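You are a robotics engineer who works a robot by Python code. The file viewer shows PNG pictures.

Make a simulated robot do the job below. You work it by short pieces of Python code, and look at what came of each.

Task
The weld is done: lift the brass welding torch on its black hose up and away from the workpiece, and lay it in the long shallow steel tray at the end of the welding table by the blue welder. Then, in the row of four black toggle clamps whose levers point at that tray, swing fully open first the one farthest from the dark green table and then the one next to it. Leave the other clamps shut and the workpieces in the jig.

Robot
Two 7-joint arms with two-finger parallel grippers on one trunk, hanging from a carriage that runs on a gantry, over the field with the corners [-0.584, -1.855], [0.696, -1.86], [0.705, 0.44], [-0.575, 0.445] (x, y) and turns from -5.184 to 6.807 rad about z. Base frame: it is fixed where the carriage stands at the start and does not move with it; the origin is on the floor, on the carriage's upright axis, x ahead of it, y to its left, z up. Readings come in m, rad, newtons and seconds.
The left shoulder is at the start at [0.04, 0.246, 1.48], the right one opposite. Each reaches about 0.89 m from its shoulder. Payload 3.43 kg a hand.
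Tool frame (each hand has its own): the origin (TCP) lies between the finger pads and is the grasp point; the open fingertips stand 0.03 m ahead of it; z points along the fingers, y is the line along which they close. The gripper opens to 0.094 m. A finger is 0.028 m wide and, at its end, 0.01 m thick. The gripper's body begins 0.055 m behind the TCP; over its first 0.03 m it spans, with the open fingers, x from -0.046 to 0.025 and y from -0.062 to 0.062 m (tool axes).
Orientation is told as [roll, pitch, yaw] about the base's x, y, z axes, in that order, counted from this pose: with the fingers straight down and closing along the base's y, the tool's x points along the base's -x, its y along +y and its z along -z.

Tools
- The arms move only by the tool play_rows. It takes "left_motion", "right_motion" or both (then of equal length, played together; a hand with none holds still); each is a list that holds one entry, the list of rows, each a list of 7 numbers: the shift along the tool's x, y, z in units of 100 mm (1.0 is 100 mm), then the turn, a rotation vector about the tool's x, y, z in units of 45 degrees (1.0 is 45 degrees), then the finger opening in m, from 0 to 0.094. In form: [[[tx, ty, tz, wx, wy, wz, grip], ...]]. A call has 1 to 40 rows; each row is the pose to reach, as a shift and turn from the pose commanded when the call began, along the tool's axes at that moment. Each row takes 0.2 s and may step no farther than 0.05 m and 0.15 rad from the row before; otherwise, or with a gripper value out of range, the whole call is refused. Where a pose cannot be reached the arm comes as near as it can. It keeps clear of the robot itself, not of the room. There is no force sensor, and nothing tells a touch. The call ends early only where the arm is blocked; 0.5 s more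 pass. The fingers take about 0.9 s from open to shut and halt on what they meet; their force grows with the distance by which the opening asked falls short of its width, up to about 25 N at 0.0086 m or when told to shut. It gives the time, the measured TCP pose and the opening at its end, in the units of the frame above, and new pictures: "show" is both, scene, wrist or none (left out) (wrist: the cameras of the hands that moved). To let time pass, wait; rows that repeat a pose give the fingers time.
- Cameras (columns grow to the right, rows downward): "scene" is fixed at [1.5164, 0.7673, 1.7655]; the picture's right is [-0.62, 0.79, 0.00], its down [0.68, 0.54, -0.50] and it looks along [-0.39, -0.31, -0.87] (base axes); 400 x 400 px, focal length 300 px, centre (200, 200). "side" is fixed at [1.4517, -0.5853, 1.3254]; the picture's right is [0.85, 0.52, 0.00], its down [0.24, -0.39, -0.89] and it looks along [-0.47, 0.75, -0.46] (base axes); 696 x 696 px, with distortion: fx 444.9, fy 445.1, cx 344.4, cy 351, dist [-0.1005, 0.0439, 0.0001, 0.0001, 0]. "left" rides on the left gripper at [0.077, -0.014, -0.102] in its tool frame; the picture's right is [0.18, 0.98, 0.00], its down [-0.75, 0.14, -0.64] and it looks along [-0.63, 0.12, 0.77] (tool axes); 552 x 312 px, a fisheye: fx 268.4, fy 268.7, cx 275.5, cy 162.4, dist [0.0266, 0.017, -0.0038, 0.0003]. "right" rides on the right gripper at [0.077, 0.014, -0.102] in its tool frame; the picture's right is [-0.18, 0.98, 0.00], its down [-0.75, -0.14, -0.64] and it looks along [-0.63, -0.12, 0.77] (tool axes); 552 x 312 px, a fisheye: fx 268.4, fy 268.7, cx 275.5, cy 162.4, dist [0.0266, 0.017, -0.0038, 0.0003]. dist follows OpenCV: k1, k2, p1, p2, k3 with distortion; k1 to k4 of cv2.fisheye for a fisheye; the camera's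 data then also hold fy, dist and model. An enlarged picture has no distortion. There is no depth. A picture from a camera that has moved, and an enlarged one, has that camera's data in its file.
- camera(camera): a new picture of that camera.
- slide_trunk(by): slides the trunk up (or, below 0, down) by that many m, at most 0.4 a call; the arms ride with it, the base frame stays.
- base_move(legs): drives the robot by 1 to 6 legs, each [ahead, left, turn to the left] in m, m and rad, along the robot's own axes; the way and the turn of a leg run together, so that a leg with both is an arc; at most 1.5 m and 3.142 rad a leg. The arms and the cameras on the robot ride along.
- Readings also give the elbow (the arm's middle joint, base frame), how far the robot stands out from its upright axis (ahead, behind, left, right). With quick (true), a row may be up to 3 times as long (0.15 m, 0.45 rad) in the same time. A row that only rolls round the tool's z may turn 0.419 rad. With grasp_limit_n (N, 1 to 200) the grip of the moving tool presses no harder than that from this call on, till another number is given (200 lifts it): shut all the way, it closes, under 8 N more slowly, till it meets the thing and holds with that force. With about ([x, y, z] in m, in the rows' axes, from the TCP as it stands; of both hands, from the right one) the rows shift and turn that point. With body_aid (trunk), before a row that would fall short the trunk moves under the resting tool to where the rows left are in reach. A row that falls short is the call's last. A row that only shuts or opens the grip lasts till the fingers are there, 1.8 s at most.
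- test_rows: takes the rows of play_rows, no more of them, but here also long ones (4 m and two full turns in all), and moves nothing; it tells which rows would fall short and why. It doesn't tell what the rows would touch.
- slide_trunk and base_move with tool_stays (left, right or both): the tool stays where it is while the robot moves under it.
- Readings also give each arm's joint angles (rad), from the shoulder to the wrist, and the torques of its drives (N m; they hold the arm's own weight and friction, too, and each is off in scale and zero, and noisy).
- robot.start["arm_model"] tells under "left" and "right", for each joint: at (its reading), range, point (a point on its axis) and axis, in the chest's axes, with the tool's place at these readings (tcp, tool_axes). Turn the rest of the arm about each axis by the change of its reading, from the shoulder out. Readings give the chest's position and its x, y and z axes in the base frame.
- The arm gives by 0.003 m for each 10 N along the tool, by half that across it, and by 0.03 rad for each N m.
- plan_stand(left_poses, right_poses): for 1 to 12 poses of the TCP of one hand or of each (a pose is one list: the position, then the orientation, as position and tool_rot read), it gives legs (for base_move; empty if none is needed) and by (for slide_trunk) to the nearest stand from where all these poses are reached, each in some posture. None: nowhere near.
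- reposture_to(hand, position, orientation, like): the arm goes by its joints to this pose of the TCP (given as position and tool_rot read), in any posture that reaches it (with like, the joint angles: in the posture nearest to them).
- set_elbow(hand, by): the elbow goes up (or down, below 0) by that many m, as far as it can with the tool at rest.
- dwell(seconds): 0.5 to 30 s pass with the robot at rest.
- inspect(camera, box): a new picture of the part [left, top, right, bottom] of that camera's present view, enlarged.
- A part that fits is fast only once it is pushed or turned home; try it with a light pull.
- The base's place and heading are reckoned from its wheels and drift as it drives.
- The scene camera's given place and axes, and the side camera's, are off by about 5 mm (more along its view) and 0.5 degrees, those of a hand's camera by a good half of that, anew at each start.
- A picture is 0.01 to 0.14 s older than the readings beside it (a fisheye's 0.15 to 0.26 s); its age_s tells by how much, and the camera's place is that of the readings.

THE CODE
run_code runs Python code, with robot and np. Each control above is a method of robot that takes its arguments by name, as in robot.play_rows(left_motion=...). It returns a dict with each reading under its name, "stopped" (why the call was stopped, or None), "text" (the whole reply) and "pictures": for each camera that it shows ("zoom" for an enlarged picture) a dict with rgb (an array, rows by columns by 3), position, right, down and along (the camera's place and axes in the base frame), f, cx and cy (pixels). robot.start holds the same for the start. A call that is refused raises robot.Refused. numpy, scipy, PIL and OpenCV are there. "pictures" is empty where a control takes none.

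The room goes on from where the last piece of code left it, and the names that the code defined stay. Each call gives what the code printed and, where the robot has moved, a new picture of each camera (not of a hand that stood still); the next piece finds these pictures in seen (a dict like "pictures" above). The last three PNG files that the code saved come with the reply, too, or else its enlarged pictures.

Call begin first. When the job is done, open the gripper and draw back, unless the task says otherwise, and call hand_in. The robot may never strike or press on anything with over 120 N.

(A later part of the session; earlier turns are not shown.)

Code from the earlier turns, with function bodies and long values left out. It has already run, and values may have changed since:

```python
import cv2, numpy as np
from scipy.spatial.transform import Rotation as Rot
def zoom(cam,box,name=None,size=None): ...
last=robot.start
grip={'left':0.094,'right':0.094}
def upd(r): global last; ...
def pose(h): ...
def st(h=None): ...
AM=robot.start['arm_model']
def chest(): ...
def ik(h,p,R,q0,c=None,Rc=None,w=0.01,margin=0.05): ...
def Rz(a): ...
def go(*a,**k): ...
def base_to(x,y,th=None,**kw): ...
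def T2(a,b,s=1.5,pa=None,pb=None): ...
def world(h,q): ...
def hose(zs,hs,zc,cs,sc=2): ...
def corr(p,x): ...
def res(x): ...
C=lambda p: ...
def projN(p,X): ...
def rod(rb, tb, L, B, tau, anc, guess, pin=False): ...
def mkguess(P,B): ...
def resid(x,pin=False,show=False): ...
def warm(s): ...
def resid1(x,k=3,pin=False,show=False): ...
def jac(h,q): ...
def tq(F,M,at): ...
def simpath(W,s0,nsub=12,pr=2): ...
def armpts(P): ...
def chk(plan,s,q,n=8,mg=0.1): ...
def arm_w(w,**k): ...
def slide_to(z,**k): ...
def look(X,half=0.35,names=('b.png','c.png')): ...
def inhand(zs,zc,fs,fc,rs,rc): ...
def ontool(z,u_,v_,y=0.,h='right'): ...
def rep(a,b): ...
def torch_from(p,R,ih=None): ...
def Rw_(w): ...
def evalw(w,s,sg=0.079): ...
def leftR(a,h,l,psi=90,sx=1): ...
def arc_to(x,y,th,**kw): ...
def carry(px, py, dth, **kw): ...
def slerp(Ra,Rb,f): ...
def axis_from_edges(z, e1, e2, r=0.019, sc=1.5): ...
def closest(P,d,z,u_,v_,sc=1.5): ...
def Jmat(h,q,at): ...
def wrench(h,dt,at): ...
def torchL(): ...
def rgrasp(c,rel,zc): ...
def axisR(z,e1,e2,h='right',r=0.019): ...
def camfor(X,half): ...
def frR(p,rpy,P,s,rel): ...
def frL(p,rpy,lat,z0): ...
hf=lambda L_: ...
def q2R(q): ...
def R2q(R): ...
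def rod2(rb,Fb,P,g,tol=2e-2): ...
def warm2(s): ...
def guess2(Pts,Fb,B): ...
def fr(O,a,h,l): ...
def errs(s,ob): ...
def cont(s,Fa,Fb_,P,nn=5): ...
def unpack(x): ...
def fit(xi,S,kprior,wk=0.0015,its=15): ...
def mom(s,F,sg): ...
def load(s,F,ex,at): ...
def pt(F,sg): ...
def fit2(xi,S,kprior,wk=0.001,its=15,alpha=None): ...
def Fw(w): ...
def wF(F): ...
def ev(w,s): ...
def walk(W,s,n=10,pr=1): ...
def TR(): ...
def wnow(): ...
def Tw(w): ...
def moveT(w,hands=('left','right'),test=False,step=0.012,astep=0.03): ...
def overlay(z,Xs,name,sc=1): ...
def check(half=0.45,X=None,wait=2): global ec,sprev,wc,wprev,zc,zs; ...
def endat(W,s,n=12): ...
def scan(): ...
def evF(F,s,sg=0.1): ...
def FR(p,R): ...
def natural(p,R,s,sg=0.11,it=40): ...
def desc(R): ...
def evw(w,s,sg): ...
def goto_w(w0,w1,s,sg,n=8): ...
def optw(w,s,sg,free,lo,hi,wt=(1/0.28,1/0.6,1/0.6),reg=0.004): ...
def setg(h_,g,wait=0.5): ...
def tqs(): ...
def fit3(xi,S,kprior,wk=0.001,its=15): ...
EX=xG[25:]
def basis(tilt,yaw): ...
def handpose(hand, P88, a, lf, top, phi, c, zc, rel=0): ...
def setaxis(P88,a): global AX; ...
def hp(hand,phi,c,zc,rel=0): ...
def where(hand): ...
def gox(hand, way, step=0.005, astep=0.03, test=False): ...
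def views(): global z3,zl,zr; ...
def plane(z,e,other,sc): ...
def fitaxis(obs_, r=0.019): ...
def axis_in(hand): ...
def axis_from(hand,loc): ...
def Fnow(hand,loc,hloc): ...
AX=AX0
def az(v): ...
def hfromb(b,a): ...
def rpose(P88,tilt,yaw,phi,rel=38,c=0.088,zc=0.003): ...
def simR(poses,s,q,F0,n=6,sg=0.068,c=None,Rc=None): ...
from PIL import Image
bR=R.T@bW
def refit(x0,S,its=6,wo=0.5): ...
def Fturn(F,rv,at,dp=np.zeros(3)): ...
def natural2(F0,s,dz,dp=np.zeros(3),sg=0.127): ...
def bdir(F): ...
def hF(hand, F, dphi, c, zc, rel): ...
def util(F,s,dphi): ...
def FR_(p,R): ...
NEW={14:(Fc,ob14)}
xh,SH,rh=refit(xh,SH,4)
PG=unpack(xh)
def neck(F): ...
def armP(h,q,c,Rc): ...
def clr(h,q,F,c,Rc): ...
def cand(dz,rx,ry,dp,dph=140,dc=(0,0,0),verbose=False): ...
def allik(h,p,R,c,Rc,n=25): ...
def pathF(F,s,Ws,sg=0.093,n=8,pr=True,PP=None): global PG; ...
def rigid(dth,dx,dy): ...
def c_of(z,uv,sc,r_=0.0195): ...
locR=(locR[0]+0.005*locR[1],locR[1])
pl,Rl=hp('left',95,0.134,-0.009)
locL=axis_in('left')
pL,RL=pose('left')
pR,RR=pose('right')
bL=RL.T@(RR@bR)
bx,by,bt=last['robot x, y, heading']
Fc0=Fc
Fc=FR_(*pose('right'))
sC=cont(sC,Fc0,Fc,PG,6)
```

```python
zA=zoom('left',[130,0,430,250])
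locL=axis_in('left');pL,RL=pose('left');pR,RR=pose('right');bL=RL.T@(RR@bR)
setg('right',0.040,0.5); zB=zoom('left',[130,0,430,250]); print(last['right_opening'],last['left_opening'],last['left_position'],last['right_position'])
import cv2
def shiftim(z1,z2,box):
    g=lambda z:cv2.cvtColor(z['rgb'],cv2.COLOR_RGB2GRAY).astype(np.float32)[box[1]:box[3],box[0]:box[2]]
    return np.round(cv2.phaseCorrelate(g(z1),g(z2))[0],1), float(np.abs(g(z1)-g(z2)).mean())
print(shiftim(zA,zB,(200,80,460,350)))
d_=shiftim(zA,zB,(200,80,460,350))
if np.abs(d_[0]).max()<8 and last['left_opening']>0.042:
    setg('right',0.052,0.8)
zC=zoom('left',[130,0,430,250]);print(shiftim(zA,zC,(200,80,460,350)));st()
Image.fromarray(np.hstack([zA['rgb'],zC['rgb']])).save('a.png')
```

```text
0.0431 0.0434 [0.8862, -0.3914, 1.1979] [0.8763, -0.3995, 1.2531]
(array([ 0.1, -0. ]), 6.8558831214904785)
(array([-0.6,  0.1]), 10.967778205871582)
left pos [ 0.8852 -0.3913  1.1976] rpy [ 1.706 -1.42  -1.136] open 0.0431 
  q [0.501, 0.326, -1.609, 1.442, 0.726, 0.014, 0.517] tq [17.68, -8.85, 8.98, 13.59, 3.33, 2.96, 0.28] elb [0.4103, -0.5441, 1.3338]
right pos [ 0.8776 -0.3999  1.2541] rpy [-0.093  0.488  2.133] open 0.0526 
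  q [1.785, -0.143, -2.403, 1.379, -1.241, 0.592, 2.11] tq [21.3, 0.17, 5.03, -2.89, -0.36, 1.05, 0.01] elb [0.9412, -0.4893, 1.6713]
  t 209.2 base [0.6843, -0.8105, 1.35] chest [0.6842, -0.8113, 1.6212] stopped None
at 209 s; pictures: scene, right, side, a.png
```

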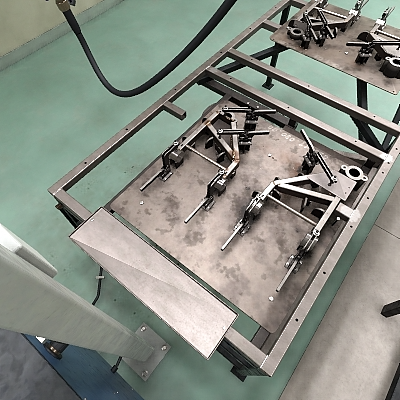

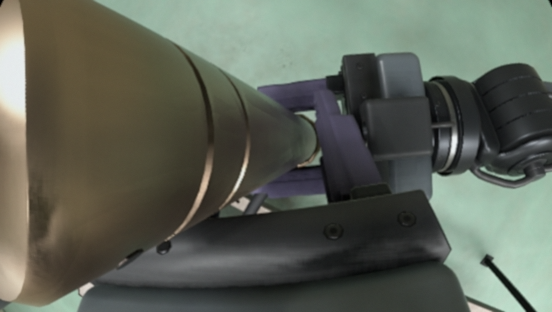

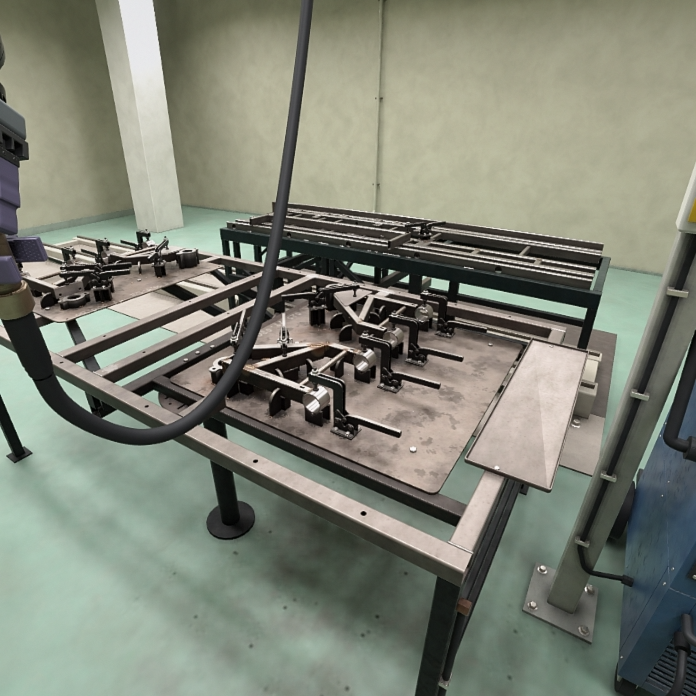

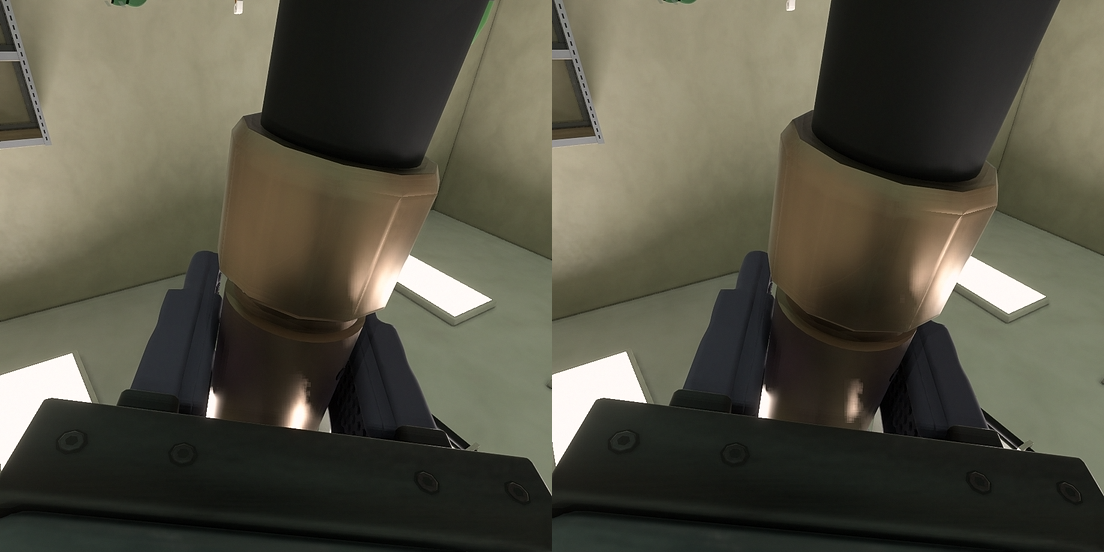

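```python
zr0=zoom('right',[60,0,372,312])
upd(robot.play_rows(right_motion=[[[0,-0.01,0,0,0,0,0.0545],[0,-0.02,0,0,0,0,0.057]]]));grip['right']=0.057
upd(robot.dwell(seconds=0.8))
zD=zoom('left',[130,0,430,250]);zr1=zoom('right',[60,0,372,312])
print(shiftim(zC,zD,(200,80,460,350)));st()
Image.fromarray(np.hstack([zC['rgb'],zD['rgb']])).save('a.png')
Image.fromarray(np.hstack([zr0['rgb'],zr1['rgb']])).save('b.png')
```

```text
(array([0.2, 0. ]), 12.366196632385254)
left pos [ 0.8856 -0.391   1.1979] rpy [ 1.698 -1.419 -1.128] open 0.043 
  q [0.503, 0.326, -1.609, 1.443, 0.726, 0.01, 0.515] tq [17.28, -8.54, 9.11, 12.88, 3.3, 2.98, 0.35] elb [0.4103, -0.5441, 1.3338]
right pos [ 0.8789 -0.3991  1.2533] rpy [-0.093  0.489  2.135] open 0.0577 
  q [1.784, -0.141, -2.407, 1.374, -1.239, 0.592, 2.103] tq [22.09, 0.27, 4.65, -3.26, -0.52, 0.92, 0.0] elb [0.941, -0.4873, 1.668]
  t 211.5 base [0.6843, -0.8105, 1.35] chest [0.6842, -0.8112, 1.6212] stopped None
at 212 s; pictures: scene, right, side, a.png, b.png
```

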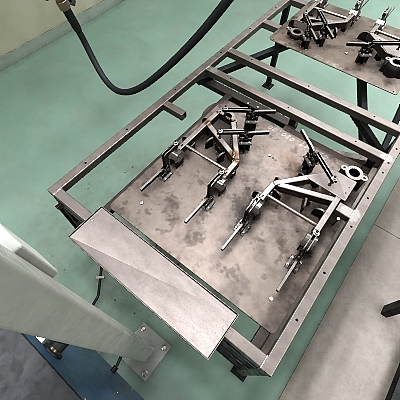

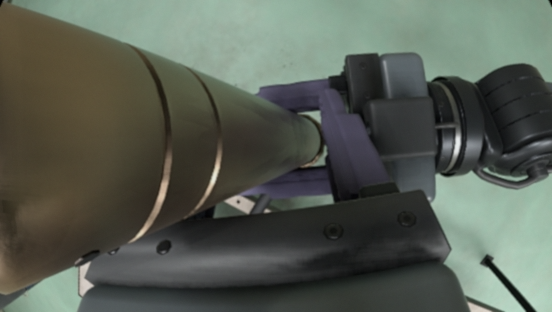

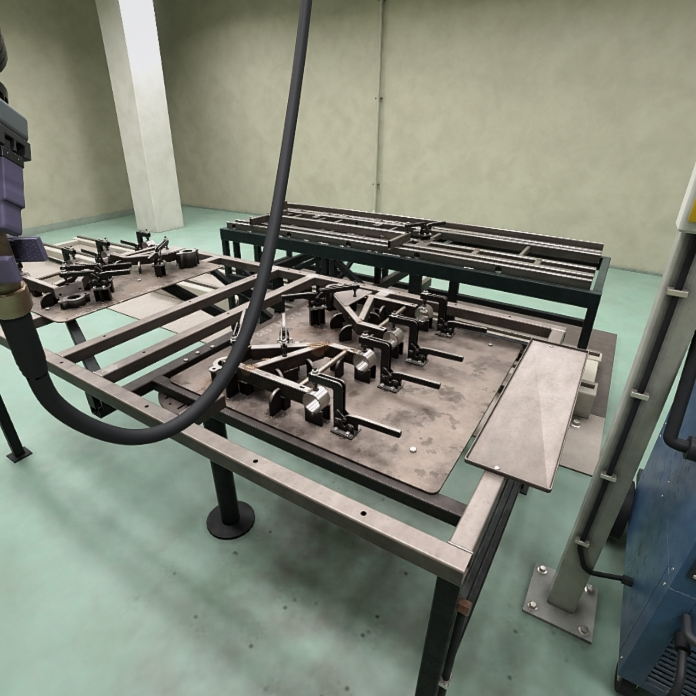

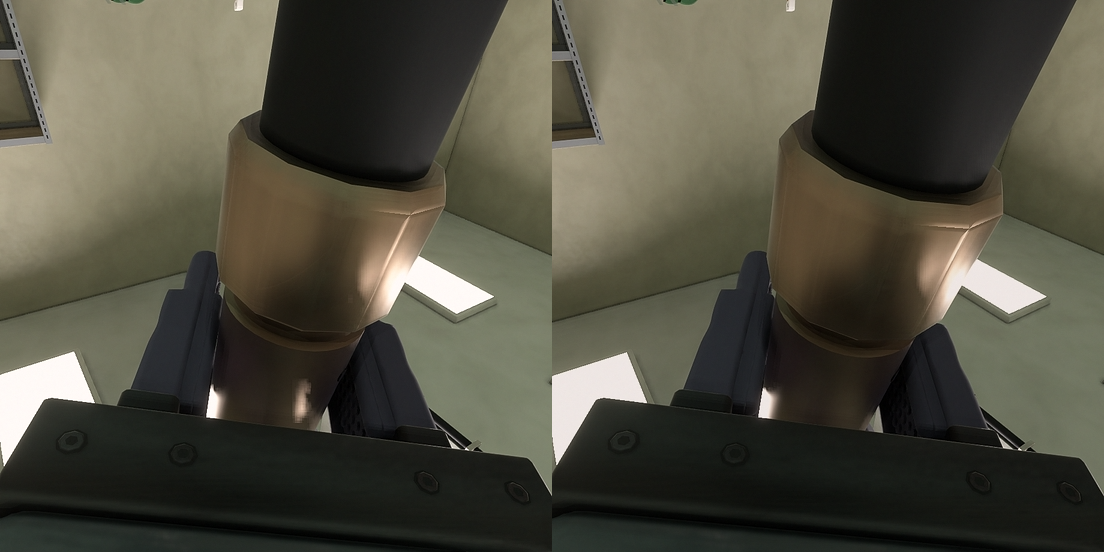

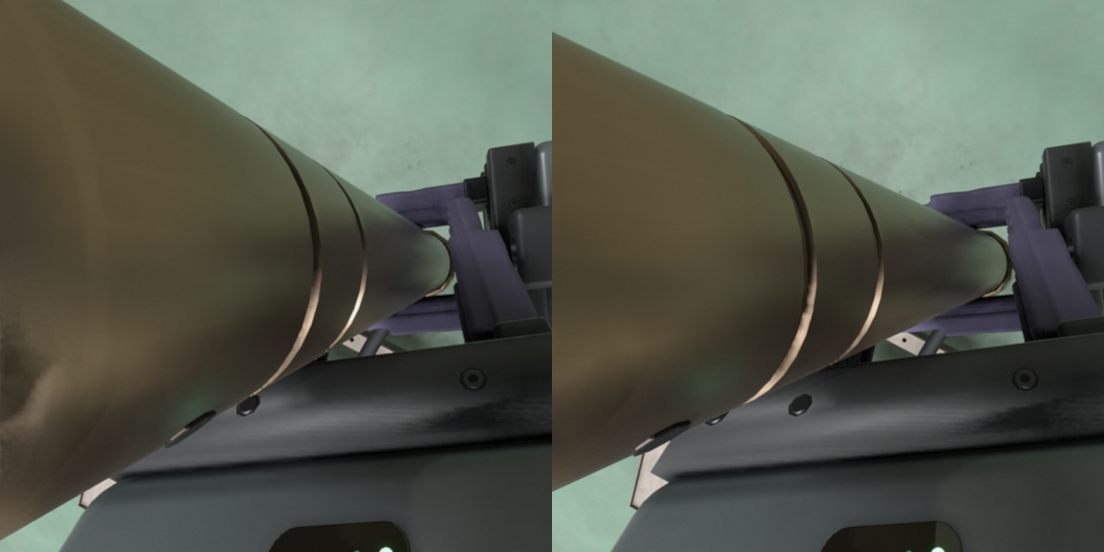

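```python
axis_from('left',locL);AXa=AX
fitaxis([(zr1,[(2,34),(430,229)],[(2,489),(400,307)],1,1.0)])
pL,RL=pose('left');print('in left',axis_in('left'),locL)
from scipy.optimize import minimize,linprog
def mureq(f,m,d=0.012,r=0.019):
    # least friction coefficient that holds the wrench with four rail contacts
    pts=[(sx*d,sy*r) for sx in(1,-1) for sy in(1,-1)];ang=np.linspace(0,2*np.pi,12,endpoint=False)
    def feas(mu):
        cols=[];own=[]
        for x,y in pts:
            for t in ang:
                fo=np.array([mu*np.cos(t),-np.sign(y),mu*np.sin(t)]);cols.append(np.r_[fo,np.cross([x,y,0],fo)]);own.append(1)
        A_=np.vstack([np.array(cols).T,own]);return linprog(np.zeros(A_.shape[1]),A_eq=A_,b_eq=np.r_[-f,-m,50],bounds=(0,None)).status==0
    lo,hi=0.2,2
    if not feas(hi): return 2.
    for i in range(8):
        mid=(lo+hi)/2
        if feas(mid):hi=mid
        else: lo=mid
    return hi
def muL(F,s,RL_,pL_):
    at=pt(F,0.127);Ff,M=load(s,F,EX,at);f=RL_.T@Ff;m=RL_.T@M;return round(mureq(f,m),2),m.round(2)
print('at release',muL(Fc,sC,RL,pL))
uAB=RL@np.array([0.53,0.85,0]);c1,Rc1=chest();qn=np.array(last['right_joint angles']);s=sC;Fp=Fc
pR,RR=pose('right');radR=-(RR[:,2]-AX[1]*(RR[:,2]@AX[1]));radR/=np.linalg.norm(radR)
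qw=ik('right',pR+0.07*radR,RR,qn)[0]
for an in(5,10,15,20,25,30,40):
    F=Fturn(Fc,uAB*np.radians(an),pt(Fc,0.127));s=cont(s,Fp,F,PG,2);Fp=F
    print(an,muL(F,s,RL,pL),'cl %.3f withdrawn %.3f'%(clr('right',qn,F,c1,Rc1),clr('right',qw,F,c1,Rc1)),neck(F)[-1].round(2))
    if an==10: X10=s.sol(np.linspace(0,1,200))[:3].T;X0=sC.sol(np.linspace(0,1,200))[:3].T
zS,zT=camfor(np.array([0.85,-0.05,1.05]),0.45)
overlay(zS,[X10,X0],'a.png',1); overlay(zT,[X10,X0],'b.png',2)
```

```text
shift [-0.0068 -0.0063  0.1303 -0.0228] res [-0.  0. -0.  0.]
tilt 79.3 yaw 160.2
left phi 53.1 rel -7.6 c 0.1343 y -0.0018 zc -0.0114 skew -0.1
right phi -20.1 rel 51.6 c 0.0878 y -0.0029 zc 0.0118 skew 10.8
in left (array([-0.0459, -0.0017, -0.0052]), array([ 0.9912, -0.0012, -0.1324])) (array([-0.046 ,  0.0053, -0.0113]), array([ 1.    ,  0.0069, -0.0015]))
at release (0.43, array([0.07, 0.13, 0.25]))
5 (0.41, array([0.07, 0.11, 0.29])) cl 0.018 withdrawn 0.012 [ 0.91 -0.51  1.56]
10 (0.4, array([0.07, 0.1 , 0.33])) cl 0.016 withdrawn 0.024 [ 0.93 -0.49  1.56]
15 (0.41, array([0.08, 0.08, 0.36])) cl 0.022 withdrawn 0.041 [ 0.95 -0.48  1.56]
20 (0.43, array([0.1 , 0.07, 0.4 ])) cl 0.037 withdrawn 0.062 [ 0.97 -0.47  1.56]
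25 (0.45, array([0.12, 0.07, 0.42])) cl 0.057 withdrawn 0.085 [ 1.   -0.45  1.56]
30 (0.47, array([0.14, 0.06, 0.45])) cl 0.069 withdrawn 0.109 [ 1.02 -0.44  1.55]
40 (0.53, array([0.19, 0.06, 0.48])) cl 0.091 withdrawn 0.155 [ 1.06 -0.43  1.53]
at 212 s; pictures: a.png, b.png
```

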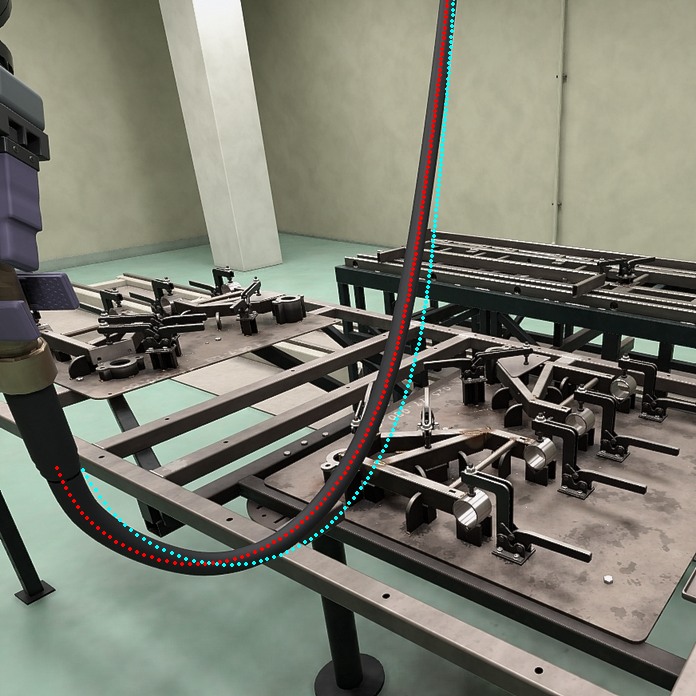

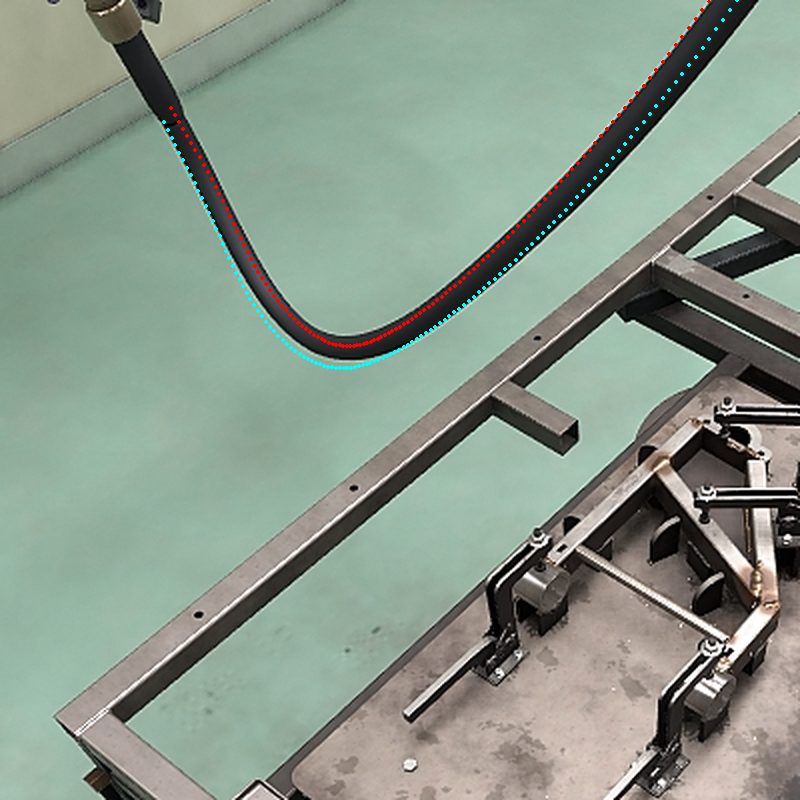

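```python
locL=axis_in('left');locL=(locL[0]+np.array([0,0.001,0]),locL[1]);axis_from('left',locL)
Rs=Rot.from_rotvec(np.array([0.3,0.95,0])*np.radians(8)).as_matrix();bL=Rs@bL
def FL_(p,R):
    a_=R@locL[1];b_=R@bL;b_=b_-a_*(b_@a_);b_/=np.linalg.norm(b_);h_=hfromb(b_,a_)
    return (p+R@locL[0]+0.207*a_,np.stack([np.cross(h_,a_),h_,a_],1))
F1=FL_(pL,RL);sC=cont(sC,Fc,F1,PG,3);Fc=F1;print(wF(Fc),muL(Fc,sC,RL,pL))
bx,by,bt=last['robot x, y, heading']
at=pt(Fc,0.127)
for dth in(0,-15,-30,15):
    for dp in[(0,0,0),(0,-0.08,0),(0,0.08,0),(-0.15,0,0),(-0.15,-0.08,0),(0,0,-0.06),(0,-0.08,-0.08),(0,-0.16,-0.12)]:
        F=Fturn(Fc,np.array([0,0,np.radians(dth)]),at,np.array(dp));s=cont(sC,Fc,F,PG,4);e=evF(F,s)
        print(dth,dp,muL(F,s,Rz(np.radians(dth))@RL,pL),'low',e['low'].round(2),'cl %.2f'%e['cl'])
```

```text
[  0.8833  -0.4002   1.2362  79.2687 160.1586  -9.9439] (0.41, array([0.08, 0.1 , 0.32]))
0 (0, 0, 0) (0.41, array([0.08, 0.1 , 0.32])) low [ 0.87 -0.22  0.86] cl 0.25
0 (0, -0.08, 0) (0.31, array([0.06, 0.  , 0.5 ])) low [ 0.87 -0.31  0.87] cl 0.33
0 (0, 0.08, 0) (0.47, array([0.1 , 0.17, 0.19])) low [ 0.88 -0.13  0.84] cl 0.17
0 (-0.15, 0, 0) (0.4, array([0.12, 0.08, 0.28])) low [ 0.73 -0.22  0.85] cl 0.28
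0 (-0.15, -0.08, 0) (0.31, array([ 0.1 , -0.03,  0.44])) low [ 0.73 -0.31  0.87] cl 0.35
0 (0, 0, -0.06) (0.34, array([0.05, 0.03, 0.46])) low [ 0.87 -0.23  0.82] cl 0.24
0 (0, -0.08, -0.08) (0.66, array([ 0.02, -0.14,  0.8 ])) low [ 0.86 -0.33  0.82] cl 0.33
0 (0, -0.16, -0.12) (1.85, array([-0.03, -0.52,  1.6 ])) low [ 0.85 -0.43  0.82] cl 0.42
-15 (0, 0, 0) (0.48, array([0.01, 0.17, 0.34])) low [ 0.9  -0.22  0.86] cl 0.25
-15 (0, -0.08, 0) (0.46, array([-0.02,  0.12,  0.55])) low [ 0.89 -0.31  0.88] cl 0.33
-15 (0, 0.08, 0) (0.5, array([0.03, 0.21, 0.2 ])) low [ 0.91 -0.14  0.84] cl 0.18
-15 (-0.15, 0, 0) (0.45, array([0.06, 0.14, 0.3 ])) low [ 0.76 -0.22  0.85] cl 0.26
-15 (-0.15, -0.08, 0) (0.39, array([0.03, 0.07, 0.49])) low [ 0.76 -0.31  0.87] cl 0.34
-15 (0, 0, -0.06) (0.45, array([-0.02,  0.13,  0.5 ])) low [ 0.89 -0.23  0.82] cl 0.24
-15 (0, -0.08, -0.08) (0.56, array([-0.06,  0.04,  0.86])) low [ 0.88 -0.32  0.82] cl 0.33
-15 (0, -0.16, -0.12) (1.68, array([-0.13, -0.16,  1.71])) low [ 0.87 -0.42  0.82] cl 0.42
-30 (0, 0, 0) (0.58, array([-0.06,  0.26,  0.36])) low [ 0.93 -0.23  0.86] cl 0.26
-30 (0, -0.08, 0) (0.64, array([-0.1 ,  0.25,  0.58])) low [ 0.92 -0.31  0.88] cl 0.34
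-30 (0, 0.08, 0) (0.57, array([-0.03,  0.27,  0.21])) low [ 0.93 -0.15  0.84] cl 0.19
-30 (-0.15, 0, 0) (0.52, array([-0.01,  0.21,  0.33])) low [ 0.79 -0.23  0.85] cl 0.26
-30 (-0.15, -0.08, 0) (0.53, array([-0.05,  0.18,  0.52])) low [ 0.78 -0.31  0.87] cl 0.34
-30 (0, 0, -0.06) (0.61, array([-0.1 ,  0.25,  0.53])) low [ 0.92 -0.24  0.82] cl 0.26
-30 (0, -0.08, -0.08) (0.8, array([-0.15,  0.23,  0.91])) low [ 0.9  -0.33  0.83] cl 0.33
-30 (0, -0.16, -0.12) (1.67, array([-0.23,  0.22,  1.78])) low [ 0.88 -0.42  0.82] cl 0.41
15 (0, 0, 0) (0.38, array([0.15, 0.03, 0.29])) low [ 0.85 -0.22  0.85] cl 0.25
15 (0, -0.08, 0) (0.33, array([ 0.13, -0.1 ,  0.45])) low [ 0.85 -0.31  0.87] cl 0.33
15 (0, 0.08, 0) (0.45, array([0.16, 0.13, 0.17])) low [ 0.85 -0.14  0.84] cl 0.18
15 (-0.15, 0, 0) (0.38, array([0.18, 0.02, 0.25])) low [ 0.71 -0.22  0.85] cl 0.29
15 (-0.15, -0.08, 0) (0.36, array([ 0.17, -0.12,  0.39])) low [ 0.71 -0.32  0.87] cl 0.36
15 (0, 0, -0.06) (0.31, array([ 0.12, -0.06,  0.42])) low [ 0.84 -0.24  0.82] cl 0.25
15 (0, -0.08, -0.08) (0.79, array([ 0.1 , -0.3 ,  0.71])) low [ 0.84 -0.33  0.82] cl 0.34
15 (0, -0.16, -0.12) (2.0, array([ 0.06, -0.86,  1.45])) low [ 0.84 -0.45  0.82] cl 0.43
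at 212 s; pictures: none, as the robot has not moved
```

```python
bx,by,bt=last['robot x, y, heading']
arc_to(bx,by-0.06,bt+np.radians(10))
upd(robot.dwell(seconds=1.0))
pL,RL=pose('left');F1=FL_(pL,RL);sC=cont(sC,Fc,F1,PG,3);Fc=F1;print(wF(Fc),muL(Fc,sC,RL,pL))
zC=zoom('left',[130,0,430,250]);print('vs before move',shiftim(zD,zC,(220,100,450,350)))
upd(robot.play_rows(right_motion=[[[0,-0.01,0,0,0,0,0.060],[0,-0.025,0,0,0,0,0.063]]]));grip['right']=0.063
upd(robot.dwell(seconds=1.0))
zE=zoom('left',[130,0,430,250]);zr2=zoom('right',[60,0,372,312])
print(shiftim(zC,zE,(220,100,450,350)));st()
Image.fromarray(np.hstack([zD['rgb'][:,150:],zC['rgb'][:,150:],zE['rgb'][:,150:]])).save('a.png')
Image.fromarray(np.hstack([zr1['rgb'],zr2['rgb']])).save('b.png')
```

```text
[  0.8103  -0.4318   1.232   78.9758 164.9897 -14.9045] (0.35, array([0.14, 0.01, 0.32]))
vs before move (array([-0.2, -1.2]), 9.56311321258545)
(array([0.2, 0.5]), 10.63612174987793)
left pos [ 0.811  -0.4217  1.1939] rpy [ 1.746 -1.402 -1.008] open 0.043 
  q [0.503, 0.321, -1.613, 1.426, 0.728, 0.031, 0.511] tq [15.76, -7.71, 8.18, 12.05, 3.25, 2.77, 0.31] elb [0.3719, -0.6554, 1.3303]
right pos [ 0.8063 -0.4294  1.2532] rpy [-0.092  0.489  2.31 ] open 0.0624 
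  q [1.784, -0.14, -2.41, 1.368, -1.241, 0.593, 2.096] tq [22.68, 0.86, 4.07, -3.84, -0.65, 0.51, 0.0] elb [0.8811, -0.5079, 1.6722]
  t 216.2 base [0.6821, -0.8712, 1.515] chest [0.6844, -0.8702, 1.6218] stopped None
at 216 s; pictures: scene, right, left, side, a.png, b.png
```

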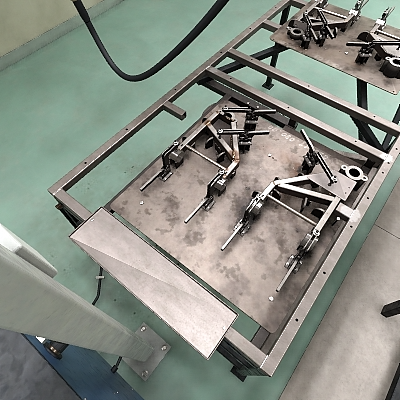

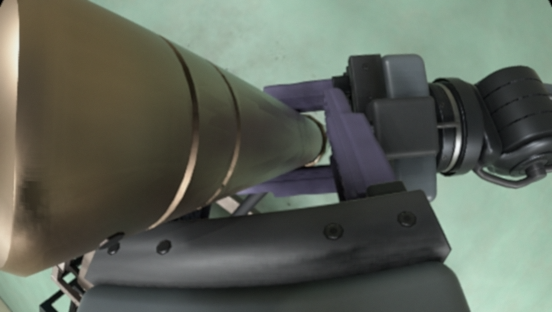

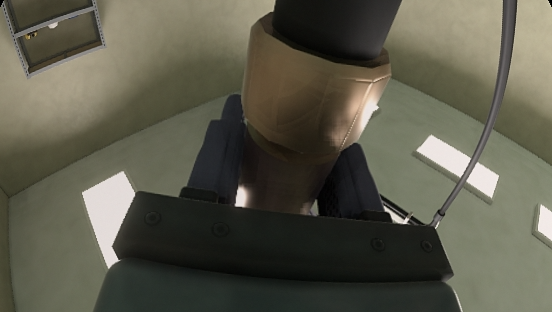

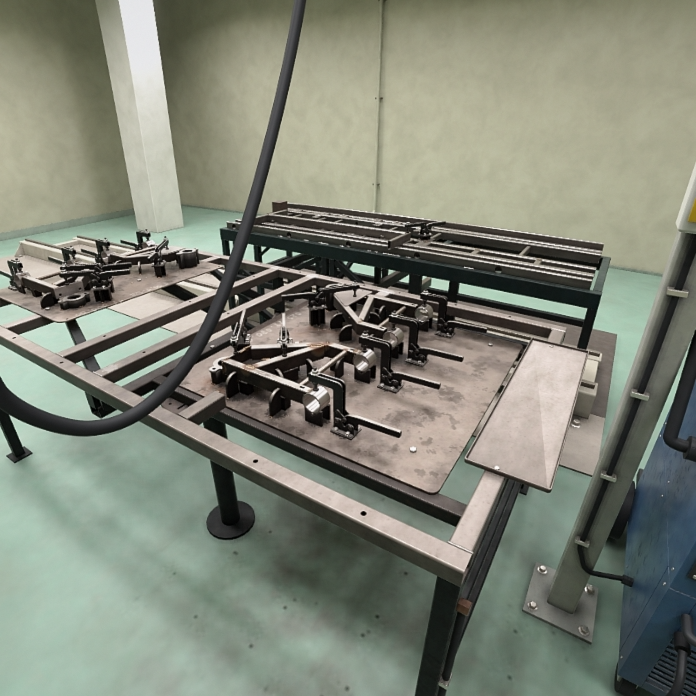

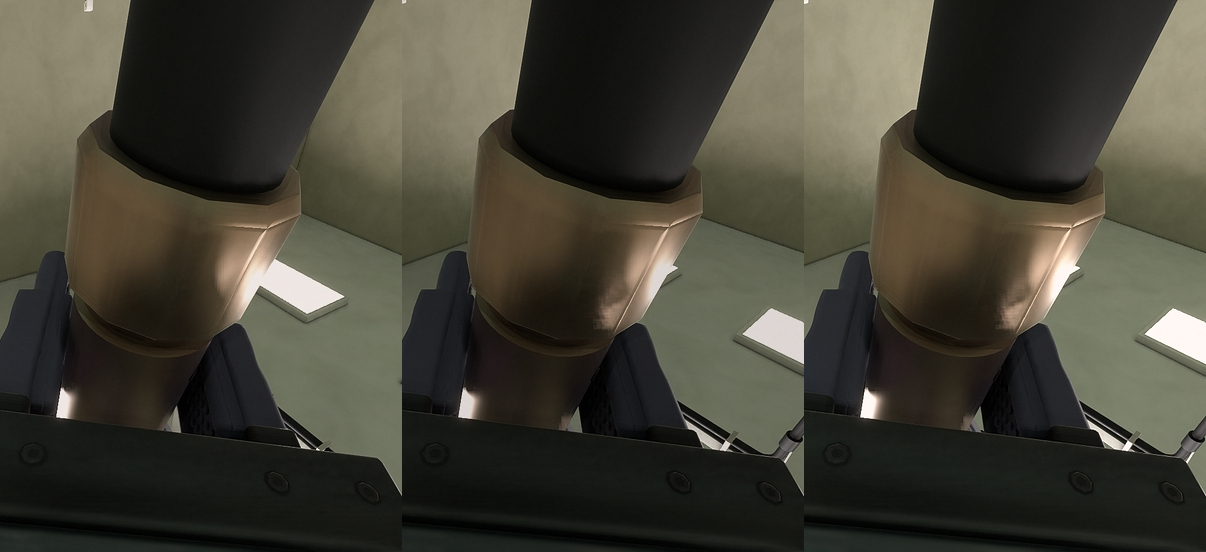

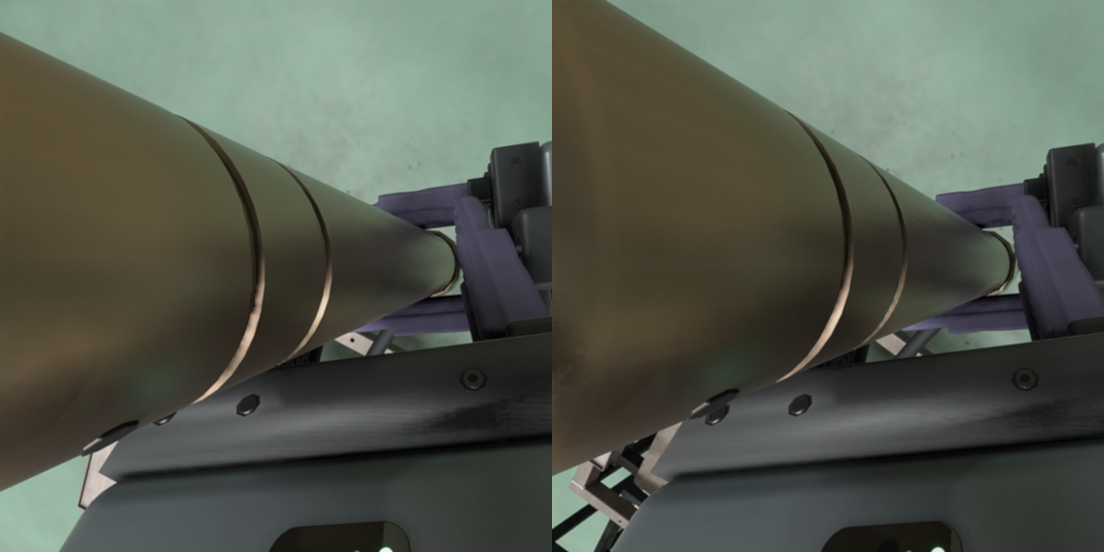

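```python
axis_from('left',locL);where('right')
fitaxis([(zr2,[(60,4),(420,223)],[(2,471),(390,305)],1,1.0)]);print(axis_in('left'),locL)
axis_from('left',locL)
pL,RL=pose('left');pR,RR=pose('right');Fc=FL_(pL,RL);c1,Rc1=chest();qn=np.array(last['right_joint angles']);ql=np.array(last['left_joint angles'])
b_=bdir(Fc);print('button az',np.degrees(np.arctan2(b_[1],b_[0])),'phi',np.degrees(np.arctan2(b_@AX[2],b_@AX[3])))
a_=Fc[1][:,2];radR=-(RR[:,2]-a_*(RR[:,2]@a_));radR/=np.linalg.norm(radR)
q=qn
for d in(0,0.02,0.04,0.06):
    q=ik('right',pR+d*radR,RR,q)[0];print(d,q.round(2),'%.3f'%clr('right',q,Fc,c1,Rc1))
for d,cc,zc,rel in[(50,0.1,0.085,45),(30,0.09,0.08,38),(10,0.088,0.08,38),(-10,0.088,0.08,38),(-30,0.088,0.08,38)]:
    q,e1,e2=ik('right',*hF('right',Fc,d,cc,zc,rel),q);print(d,q.round(2),'%.3f'%clr('right',q,Fc,c1,Rc1),round(e1+e2,3))
    if d==-10:qm=q
T0=pt(Fc,0.08);bx,by,bt=last['robot x, y, heading']
for dth,dist,dh in[(-25,0.45,0),(-35,0.45,0),(-45,0.45,0),(-35,0.45,15),(-45,0.45,15),(-35,0.5,15),(-45,0.42,25)]:
    v=np.array([bx-T0[0],by-T0[1],0]);v=Rz(np.radians(dth))@v/np.linalg.norm(v)*dist;c=np.r_[T0[:2]+v[:2],c1[2]];Rc=Rz(np.radians(dth+dh))@Rc1
    q=qm;q2=ql;cl=[]
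    for f in np.linspace(0,1,5)[1:]:
        cc=c1+(c-c1)*f;Rcc=slerp(Rc1,Rc,f)
        q,e1,e2=ik('right',*hF('right',Fc,-10,0.088,0.08,38),q,cc,Rcc);cl.append(clr('right',q,Fc,cc,Rcc));q2,e3,e4=ik('left',pL,RL,q2,cc,Rcc)
    qa=q
    for d,zc in[(-30,0.08),(-50,0.08),(-66,0.08),(-66,0.04),(-66,0.003)]:
        q,e5,e6=ik('right',*hF('right',Fc,d,0.088,zc,38),q,c,Rc);cl.append(clr('right',q,Fc,c,Rc))
    print(dth,dist,dh,c[:2].round(2),'hd %.0f'%(np.degrees(bt)+dth+dh),'R',qa.round(1),q.round(2),'L',q2.round(2),'err %.3f %.3f %.3f'%(e1+e2,e3+e4,e5+e6),'cl',np.round(cl,2))
```

```text
right phi -15.9 rel 51.0 c 0.0853 y -0.0011 zc 0.0134 skew 10.1
shift [-0.0021 -0.003  -0.0173 -0.0254] res [ 0. -0.  0. -0.]
tilt 80.3 yaw 158.7
left phi 64.0 rel -6.0 c 0.1337 y -0.0028 zc -0.0067 skew -0.8
right phi -11.8 rel 52.1 c 0.0868 y -0.0041 zc 0.0159 skew 8.5
(array([-0.0455, -0.0021, -0.0019]), array([ 0.9944, -0.0136, -0.1045])) (array([-0.0459, -0.0007, -0.0052]), array([ 0.9912, -0.0012, -0.1324]))
button az 80.67247654821291 phi -83.83831733239454
0 [ 1.78 -0.14 -2.41  1.37 -1.24  0.59  2.1 ] 0.028
0.02 [ 1.77 -0.2  -2.42  1.28 -1.26  0.64  2.07] 0.034
0.04 [ 1.76 -0.26 -2.45  1.19 -1.27  0.7   2.03] 0.034
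0.06 [ 1.75 -0.33 -2.49  1.09 -1.28  0.77  1.99] 0.036
50 [ 1.75 -0.28 -2.52  0.99 -1.42  0.97  1.72] 0.030 0.074
30 [ 1.71 -0.17 -2.52  0.93 -1.42  1.13  1.89] 0.014 0.211
10 [ 1.67 -0.05 -2.52  0.88 -1.36  1.31  2.11] 0.013 0.184
-10 [ 1.65  0.11 -2.52  0.93 -1.02  1.46  2.59] 0.044 0.083
-30 [ 1.56  0.29 -2.29  0.93 -1.15  1.39  2.7 ] 0.080 0.0
-25 0.45 0 [ 0.51 -0.77] hd 62 R [ 1.7 -0.1 -2.5  0.9 -1.4  1.3  2. ] [ 1.26  0.5  -1.74  1.14 -1.24  0.96  2.95] L [ 0.31  0.1  -1.52  1.31  1.1  -0.11  0.28] err 0.255 0.000 0.000 cl [ 0.03  0.02  0.   -0.    0.    0.02  0.08  0.08  0.06]
-35 0.45 0 [ 0.46 -0.71] hd 52 R [ 1.7 -0.1 -2.5  0.9 -1.4  1.2  1.9] [ 1.44  0.34 -2.15  1.09 -1.03  1.24  2.95] L [ 0.25 -0.03 -1.47  1.19  1.24 -0.1   0.22] err 0.300 0.000 0.000 cl [ 0.03  0.01  0.    0.01 -0.02  0.    0.02  0.03  0.04]
-45 0.45 0 [ 0.42 -0.65] hd 42 R [ 1.7 -0.2 -2.5  1.  -1.4  1.1  1.8] [ 1.53  0.18 -2.42  1.03 -0.84  1.44  2.95] L [ 0.2  -0.18 -1.39  1.02  1.36 -0.07  0.19] err 0.331 0.000 0.000 cl [ 0.02  0.    0.01  0.04 -0.   -0.03 -0.01 -0.02 -0.01]
-35 0.45 15 [ 0.46 -0.71] hd 67 R [ 1.7  0.2 -2.5  1.1 -1.4  1.2  2. ] [ 1.29  0.83 -1.83  1.38 -1.15  0.97  2.95] L [ 0.26 -0.17 -1.56  1.05  1.07 -0.04  0.26] err 0.160 0.000 0.000 cl [ 0.02  0.    0.01  0.01 -0.    0.01  0.07  0.08  0.06]
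-45 0.45 15 [ 0.42 -0.65] hd 57 R [ 1.7  0.1 -2.5  1.2 -1.4  1.1  1.9] [ 1.39  0.67 -2.01  1.25 -1.28  1.09  2.72] L [ 0.19 -0.32 -1.48  0.87  1.2   0.    0.24] err 0.196 0.000 0.000 cl [ 0.02  0.    0.01  0.03  0.   -0.01 -0.01  0.02  0.04]
-35 0.5 15 [ 0.42 -0.74] hd 67 R [ 1.7  0.2 -2.5  1.  -1.4  1.1  1.9] [ 1.4   0.68 -2.06  1.13 -1.16  1.19  2.82] L [ 0.33 -0.29 -1.5   0.84  1.   -0.01  0.35] err 0.273 0.000 0.000 cl [ 0.02  0.    0.01  0.02 -0.01 -0.01  0.01  0.02  0.03]
-45 0.42 25 [ 0.44 -0.63] hd 67 R [ 1.7  0.3 -2.5  1.3 -1.4  1.1  2. ] [ 1.34  1.04 -1.95  1.61 -1.06  0.94  2.95] L [ 0.14 -0.31 -1.59  0.92  1.14  0.04  0.2 ] err 0.054 0.000 0.000 cl [0.02 0.   0.01 0.02 0.   0.01 0.05 0.06 0.06]
at 216 s; pictures: none, as the robot has not moved
```

```python
HS=[((x,y,z),0.008) for x in(-0.008,0.008) for y in(-0.038,0.038) for z in(0.024,0,-0.025,-0.048)]+[((x,y,z),0.014) for x in(-0.012,0.012) for y in(-0.05,-0.025,0,0.025,0.05) for z in(-0.069,-0.1)]+[((0.088,0.016,-0.115),0.026),((0.06,0.01,-0.135),0.018),((0,0,-0.15),0.042)]
HP_=np.array([h[0] for h in HS]);HR_=np.array([h[1] for h in HS])
def clh(p,R,F):
    W=p+HP_@R.T;N=neck(F);N=np.vstack([np.linspace(N[i],N[i+1],5) for i in range(len(N)-1)]);Bd=np.array([pt(F,s_) for s_ in np.arange(-0.04,0.29,0.008)]);bt_=pt(F,0.0155)+0.02*bdir(F)
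    d=lambda X,r_:(np.linalg.norm(W[:,None]-X[None],axis=2)-HR_[:,None]-r_).min()
    return min(d(N,0.011),d(Bd,0.02),d(bt_[None],0.008))
def hO(F,d,rho,rel,c=0.088):
    p,R=hF('right',F,d,c,0.003,rel);a_=F[1][:,2];rad=-(R[:,2]-a_*(R[:,2]@a_));return p+rho*rad/np.linalg.norm(rad),R
def marg(h,q):
    rg=np.array(AM[h]['range']);return float(np.minimum(q-rg[:,0],rg[:,1]-q).min())
print('now hand cl',clh(pR,RR,Fc),last['stands out'])
for rel,rho in[(53,0.07),(60,0.08),(68,0.10),(75,0.12)]:
    q=ik('right',pR+0.06*radR,RR,qn)[0];o=[]
    for d in(55,40,25,10,-5,-20,-35):
        P=hO(Fc,d,rho,rel);q,e1,e2=ik('right',*P,q,margin=0.08);o.append('%d:%.2f/%.2f/%.2f'%(d,clr('right',q,Fc,c1,Rc1),clh(*P,Fc),e1*5+e2))
    print(rel,rho,*o,q.round(2))
def stand(dth,dist,dh,dz=0):
    v=np.array([bx-T0[0],by-T0[1],0]);v=Rz(np.radians(dth))@v/np.linalg.norm(v)*dist;return np.r_[T0[:2]+v[:2],c1[2]+dz],Rz(np.radians(dth+dh))@Rc1
res=[]
for dth in(-25,-35,-45):
  for dist in(0.42,0.48):
    for dh in(-10,5,20):
      for dz in(0,-0.1):
        c,Rc=stand(dth,dist,dh,dz);q2=ql
        for f in(0.5,1): q2,e3,e4=ik('left',pL,RL,q2,c1+(c-c1)*f,slerp(Rc1,Rc,f))
        q=np.array([1.35,0.6,-1.95,1.25,-1.2,1.0,2.7]);cl=[];er=0
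        for rho in(0.07,0.03,0):
            q,e5,e6=ik('right',*hO(Fc,-66,rho,45),q,c,Rc,margin=0.15);cl.append(clr('right',q,Fc,c,Rc));er=max(er,e5*5+e6)
        if er<0.01: print(dth,dist,dh,dz,c[:2].round(2),q.round(2),np.round(cl,3),'L %.2f'%marg('left',q2),q2.round(1))
```

```text
now hand cl 0.005651376782087294 [0.55, 0.094, 0.393, 0.311]
53 0.07 55:0.00/0.03/0.00 40:-0.02/0.03/0.04 25:-0.03/0.03/0.06 10:-0.03/0.03/0.04 -5:-0.01/0.03/0.00 -20:0.06/0.03/0.00 -35:0.10/0.03/0.00 [ 1.36  0.48 -1.78  1.06 -1.28  0.74  2.8 ]
60 0.08 55:0.02/0.02/0.00 40:0.01/0.02/0.00 25:-0.00/0.02/0.00 10:0.00/0.02/0.00 -5:0.04/0.02/0.00 -20:0.08/0.02/0.00 -35:0.09/0.02/0.00 [ 1.4   0.54 -1.81  1.19 -1.17  0.62  2.92]
68 0.1 55:0.03/0.02/0.00 40:0.02/0.02/0.00 25:0.02/0.02/0.00 10:0.03/0.02/0.00 -5:0.06/0.02/0.00 -20:0.08/0.02/0.00 -35:0.10/0.02/0.00 [ 1.37  0.57 -1.71  1.22 -1.22  0.43  2.92]
75 0.12 55:0.03/0.02/0.00 40:0.03/0.02/0.00 25:0.03/0.02/0.00 10:0.04/0.02/0.00 -5:0.06/0.02/0.00 -20:0.08/0.02/0.00 -35:0.10/0.02/0.00 [ 1.35  0.59 -1.63  1.25 -1.24  0.27  2.92]
-35 0.48 5 0 [ 0.44 -0.73] [ 1.41  0.48 -1.97  1.1  -1.22  1.03  2.85] [0.005 0.021 0.033] L 0.28 [ 0.3 -0.1 -1.5  1.   1.1 -0.1  0.3]
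-45 0.42 5 0 [ 0.44 -0.63] [ 1.41  0.51 -1.96  1.32 -1.23  0.93  2.85] [0.013 0.035 0.044] L 0.12 [ 0.2 -0.2 -1.5  1.1  1.3 -0.   0.2]
-45 0.48 20 0 [ 0.39 -0.66] [ 1.47  0.83 -2.08  1.37 -1.13  0.99  2.85] [-0.007  0.02   0.027] L 0.05 [ 0.2 -0.4 -1.5  0.8  1.1 -0.   0.3]
at 216 s; pictures: none, as the robot has not moved
```

```python
ANG=np.linspace(0,2*np.pi,10,endpoint=False)
def muR(F,s,dphi,sf=0.065,sup=False,ret=False):
    l_,h_,a_=F[1].T;b_=bdir(F);rad=Rot.from_rotvec(-a_*np.radians(dphi)).as_matrix()@b_;y_=np.cross(rad,a_);Rl=np.stack([a_,y_,rad],1)
    Ff,M=load(s,F,EX,pt(F,sf));f=Rl.T@Ff;m=Rl.T@M
    def feas(mu,side):
        cols=[];own=[]
        for P_,n_,o_ in[((0,0.019,0),(0,-1,0),1),((0,-0.019,0),(0,1,0),1),((0.04,side*0.019,0),(0,-side,0),1),((-0.118,0,0.011),(0,0,-1),0)]:
            n_=np.array(n_,float);t1=np.array([1.,0,0]);t2=np.cross(n_,t1);mm=mu if o_ else 0.3
            for t in ANG:
                fo=n_+mm*(np.cos(t)*t1+np.sin(t)*t2);cols.append(np.r_[fo,np.cross(P_,fo)]);own.append(o_)
        A_=np.vstack([np.array(cols).T,own]);return linprog(np.zeros(A_.shape[1]),A_eq=A_,b_eq=np.r_[-f,-m,50],bounds=(0,None)).status==0
    lo,hi=0.2,1.5
    for i in range(7):
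        mid=(lo+hi)/2
        if feas(mid,1) or feas(mid,-1):hi=mid
        else: lo=mid
    return round(hi,2),m.round(2),f.round(1)
# check of the sense of dphi
_,Rr=hF('right',Fc,57,0.088,0,0);print(Rr[:,2],-(Rot.from_rotvec(-Fc[1][:,2]*np.radians(57)).as_matrix()@bdir(Fc)))
print('held: 14',muR(NEW[14][0],SH[14],57,0.055))
F_=Fw((0.76,-0.23,1.26,66,140,-23));print('held mid stroke',muR(F_,cont(SH[14],NEW[14][0],F_,PG,4),57,0.06))
def scanP(F,s,P,tilts,yaws,rolls,dphi):
    F0=Fw((*P,tilts[0],yaws[0],rolls[0]));s=cont(s,F,F0,PG,10);out=(F0,s)
    for ro in rolls:
        Fa=Fw((*P,tilts[0],yaws[0],ro));s=cont(s,F0,Fa,PG,4);F0=Fa
        for ya in yaws:
            Fp=Fa;s2=s;o=[]
            for ti in tilts:
                Fb_=Fw((*P,ti,ya,ro));s2=cont(s2,Fp,Fb_,PG,3);Fp=Fb_;r_=muR(Fb_,s2,dphi);X=s2.sol(np.linspace(0,1,100))[:3].T
                o.append('t%d %.2f %s z%.2f'%(ti,r_[0],r_[1],X[:,2].min()))
            print(P,'roll',ro,'yaw',ya,*o)
    return out
Fq,sq=scanP(Fc,sC,(1.0,-0.3,1.25),(80,65,50),(110,),(-70,-100,-130,-160),-66)
Fq2,sq2=scanP(Fq,sq,(1.38,0.1,1.2),(75,60,45),(110,90),(-110,-135,-160),-66)
Fq3,sq3=scanP(Fq2,sq2,(1.38,0.45,1.0),(65,45,25),(90,),(-110,-135,-160),-66)
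Fq4,sq4=scanP(Fq3,sq3,(1.38,0.47,0.86),(35,20,5),(90,),(-110,-135,-160),-66)
```

```text
[ 0.7245 -0.6674 -0.1723] [ 0.7245 -0.6674 -0.1723]
held: 14 (0.38, array([0.2 , 0.09, 0.26]), array([14.4,  0.3, -2.1]))
held mid stroke (0.4, array([0.2 , 0.4 , 0.14]), array([13.4, -1.9, -5.7]))
(1.0, -0.3, 1.25) roll -70 yaw 110 t80 0.31 [ 0.11  0.22 -0.13] z0.85 t65 0.35 [ 0.2   0.18 -0.6 ] z0.87 t50 0.62 [ 0.3   0.13 -1.01] z0.90
(1.0, -0.3, 1.25) roll -100 yaw 110 t80 0.38 [ 0.23  0.26 -0.18] z0.85 t65 0.42 [ 0.29  0.43 -0.63] z0.86 t50 0.46 [ 0.36  0.55 -1.04] z0.90
(1.0, -0.3, 1.25) roll -130 yaw 110 t80 0.46 [ 0.32  0.34 -0.16] z0.85 t65 0.53 [ 0.35  0.67 -0.51] z0.86 t50 0.59 [ 0.36  0.96 -0.84] z0.89
(1.0, -0.3, 1.25) roll -160 yaw 110 t80 0.55 [ 0.4   0.39 -0.08] z0.85 t65 0.66 [ 0.39  0.81 -0.26] z0.86 t50 0.72 [ 0.35  1.19 -0.43] z0.89
(1.38, 0.1, 1.2) roll -110 yaw 110 t75 0.33 [ 0.13  0.36 -0.28] z0.82 t60 0.35 [ 0.17  0.49 -0.69] z0.85 t45 0.34 [ 0.2   0.6  -1.06] z0.91
(1.38, 0.1, 1.2) roll -110 yaw 90 t75 0.30 [ 0.03  0.39 -0.2 ] z0.84 t60 0.30 [ 0.07  0.49 -0.58] z0.87 t45 0.29 [ 0.09  0.57 -0.93] z0.93
(1.38, 0.1, 1.2) roll -135 yaw 110 t75 0.39 [ 0.21  0.43 -0.23] z0.81 t60 0.42 [ 0.22  0.69 -0.55] z0.84 t45 0.45 [ 0.2   0.91 -0.85] z0.89
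(1.38, 0.1, 1.2) roll -135 yaw 90 t75 0.34 [ 0.12  0.42 -0.16] z0.83 t60 0.36 [ 0.13  0.64 -0.45] z0.86 t45 0.37 [ 0.12  0.83 -0.72] z0.92
(1.38, 0.1, 1.2) roll -160 yaw 110 t75 0.45 [ 0.28  0.48 -0.14] z0.81 t60 0.54 [ 0.25  0.81 -0.33] z0.83 t45 0.58 [ 0.21  1.1  -0.5 ] z0.87
(1.38, 0.1, 1.2) roll -160 yaw 90 t75 0.40 [ 0.2   0.44 -0.08] z0.81 t60 0.45 [ 0.19  0.73 -0.25] z0.85 t45 0.49 [ 0.15  0.98 -0.4 ] z0.90
(1.38, 0.45, 1.0) roll -110 yaw 90 t65 0.34 [-0.12  0.54  0.08] z0.73 t45 0.31 [-0.04  0.59 -0.43] z0.79 t25 0.30 [-0.01  0.59 -0.79] z0.89
(1.38, 0.45, 1.0) roll -135 yaw 90 t65 0.30 [-0.01  0.5   0.16] z0.72 t45 0.35 [ 0.04  0.72 -0.26] z0.78 t25 0.36 [ 0.04  0.82 -0.48] z0.89
(1.38, 0.45, 1.0) roll -160 yaw 90 t65 0.33 [0.1  0.44 0.26] z0.71 t45 0.45 [0.11 0.76 0.  ] z0.77 t25 0.50 [ 0.1   0.92 -0.13] z0.88
(1.38, 0.47, 0.86) roll -110 yaw 90 t35 0.38 [-0.06  0.62 -0.06] z0.71 t20 0.31 [ 0.    0.64 -0.52] z0.78 t5 0.30 [ 0.01  0.6  -0.66] z0.84
(1.38, 0.47, 0.86) roll -135 yaw 90 t35 0.34 [0.05 0.65 0.09] z0.71 t20 0.39 [ 0.08  0.8  -0.27] z0.77 t5 0.39 [ 0.08  0.79 -0.36] z0.84
(1.38, 0.47, 0.86) roll -160 yaw 90 t35 0.47 [0.16 0.59 0.32] z0.70 t20 0.56 [0.16 0.83 0.07] z0.77 t5 0.58 [ 0.16  0.85 -0.  ] z0.84
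at 216 s; pictures: none, as the robot has not moved
```

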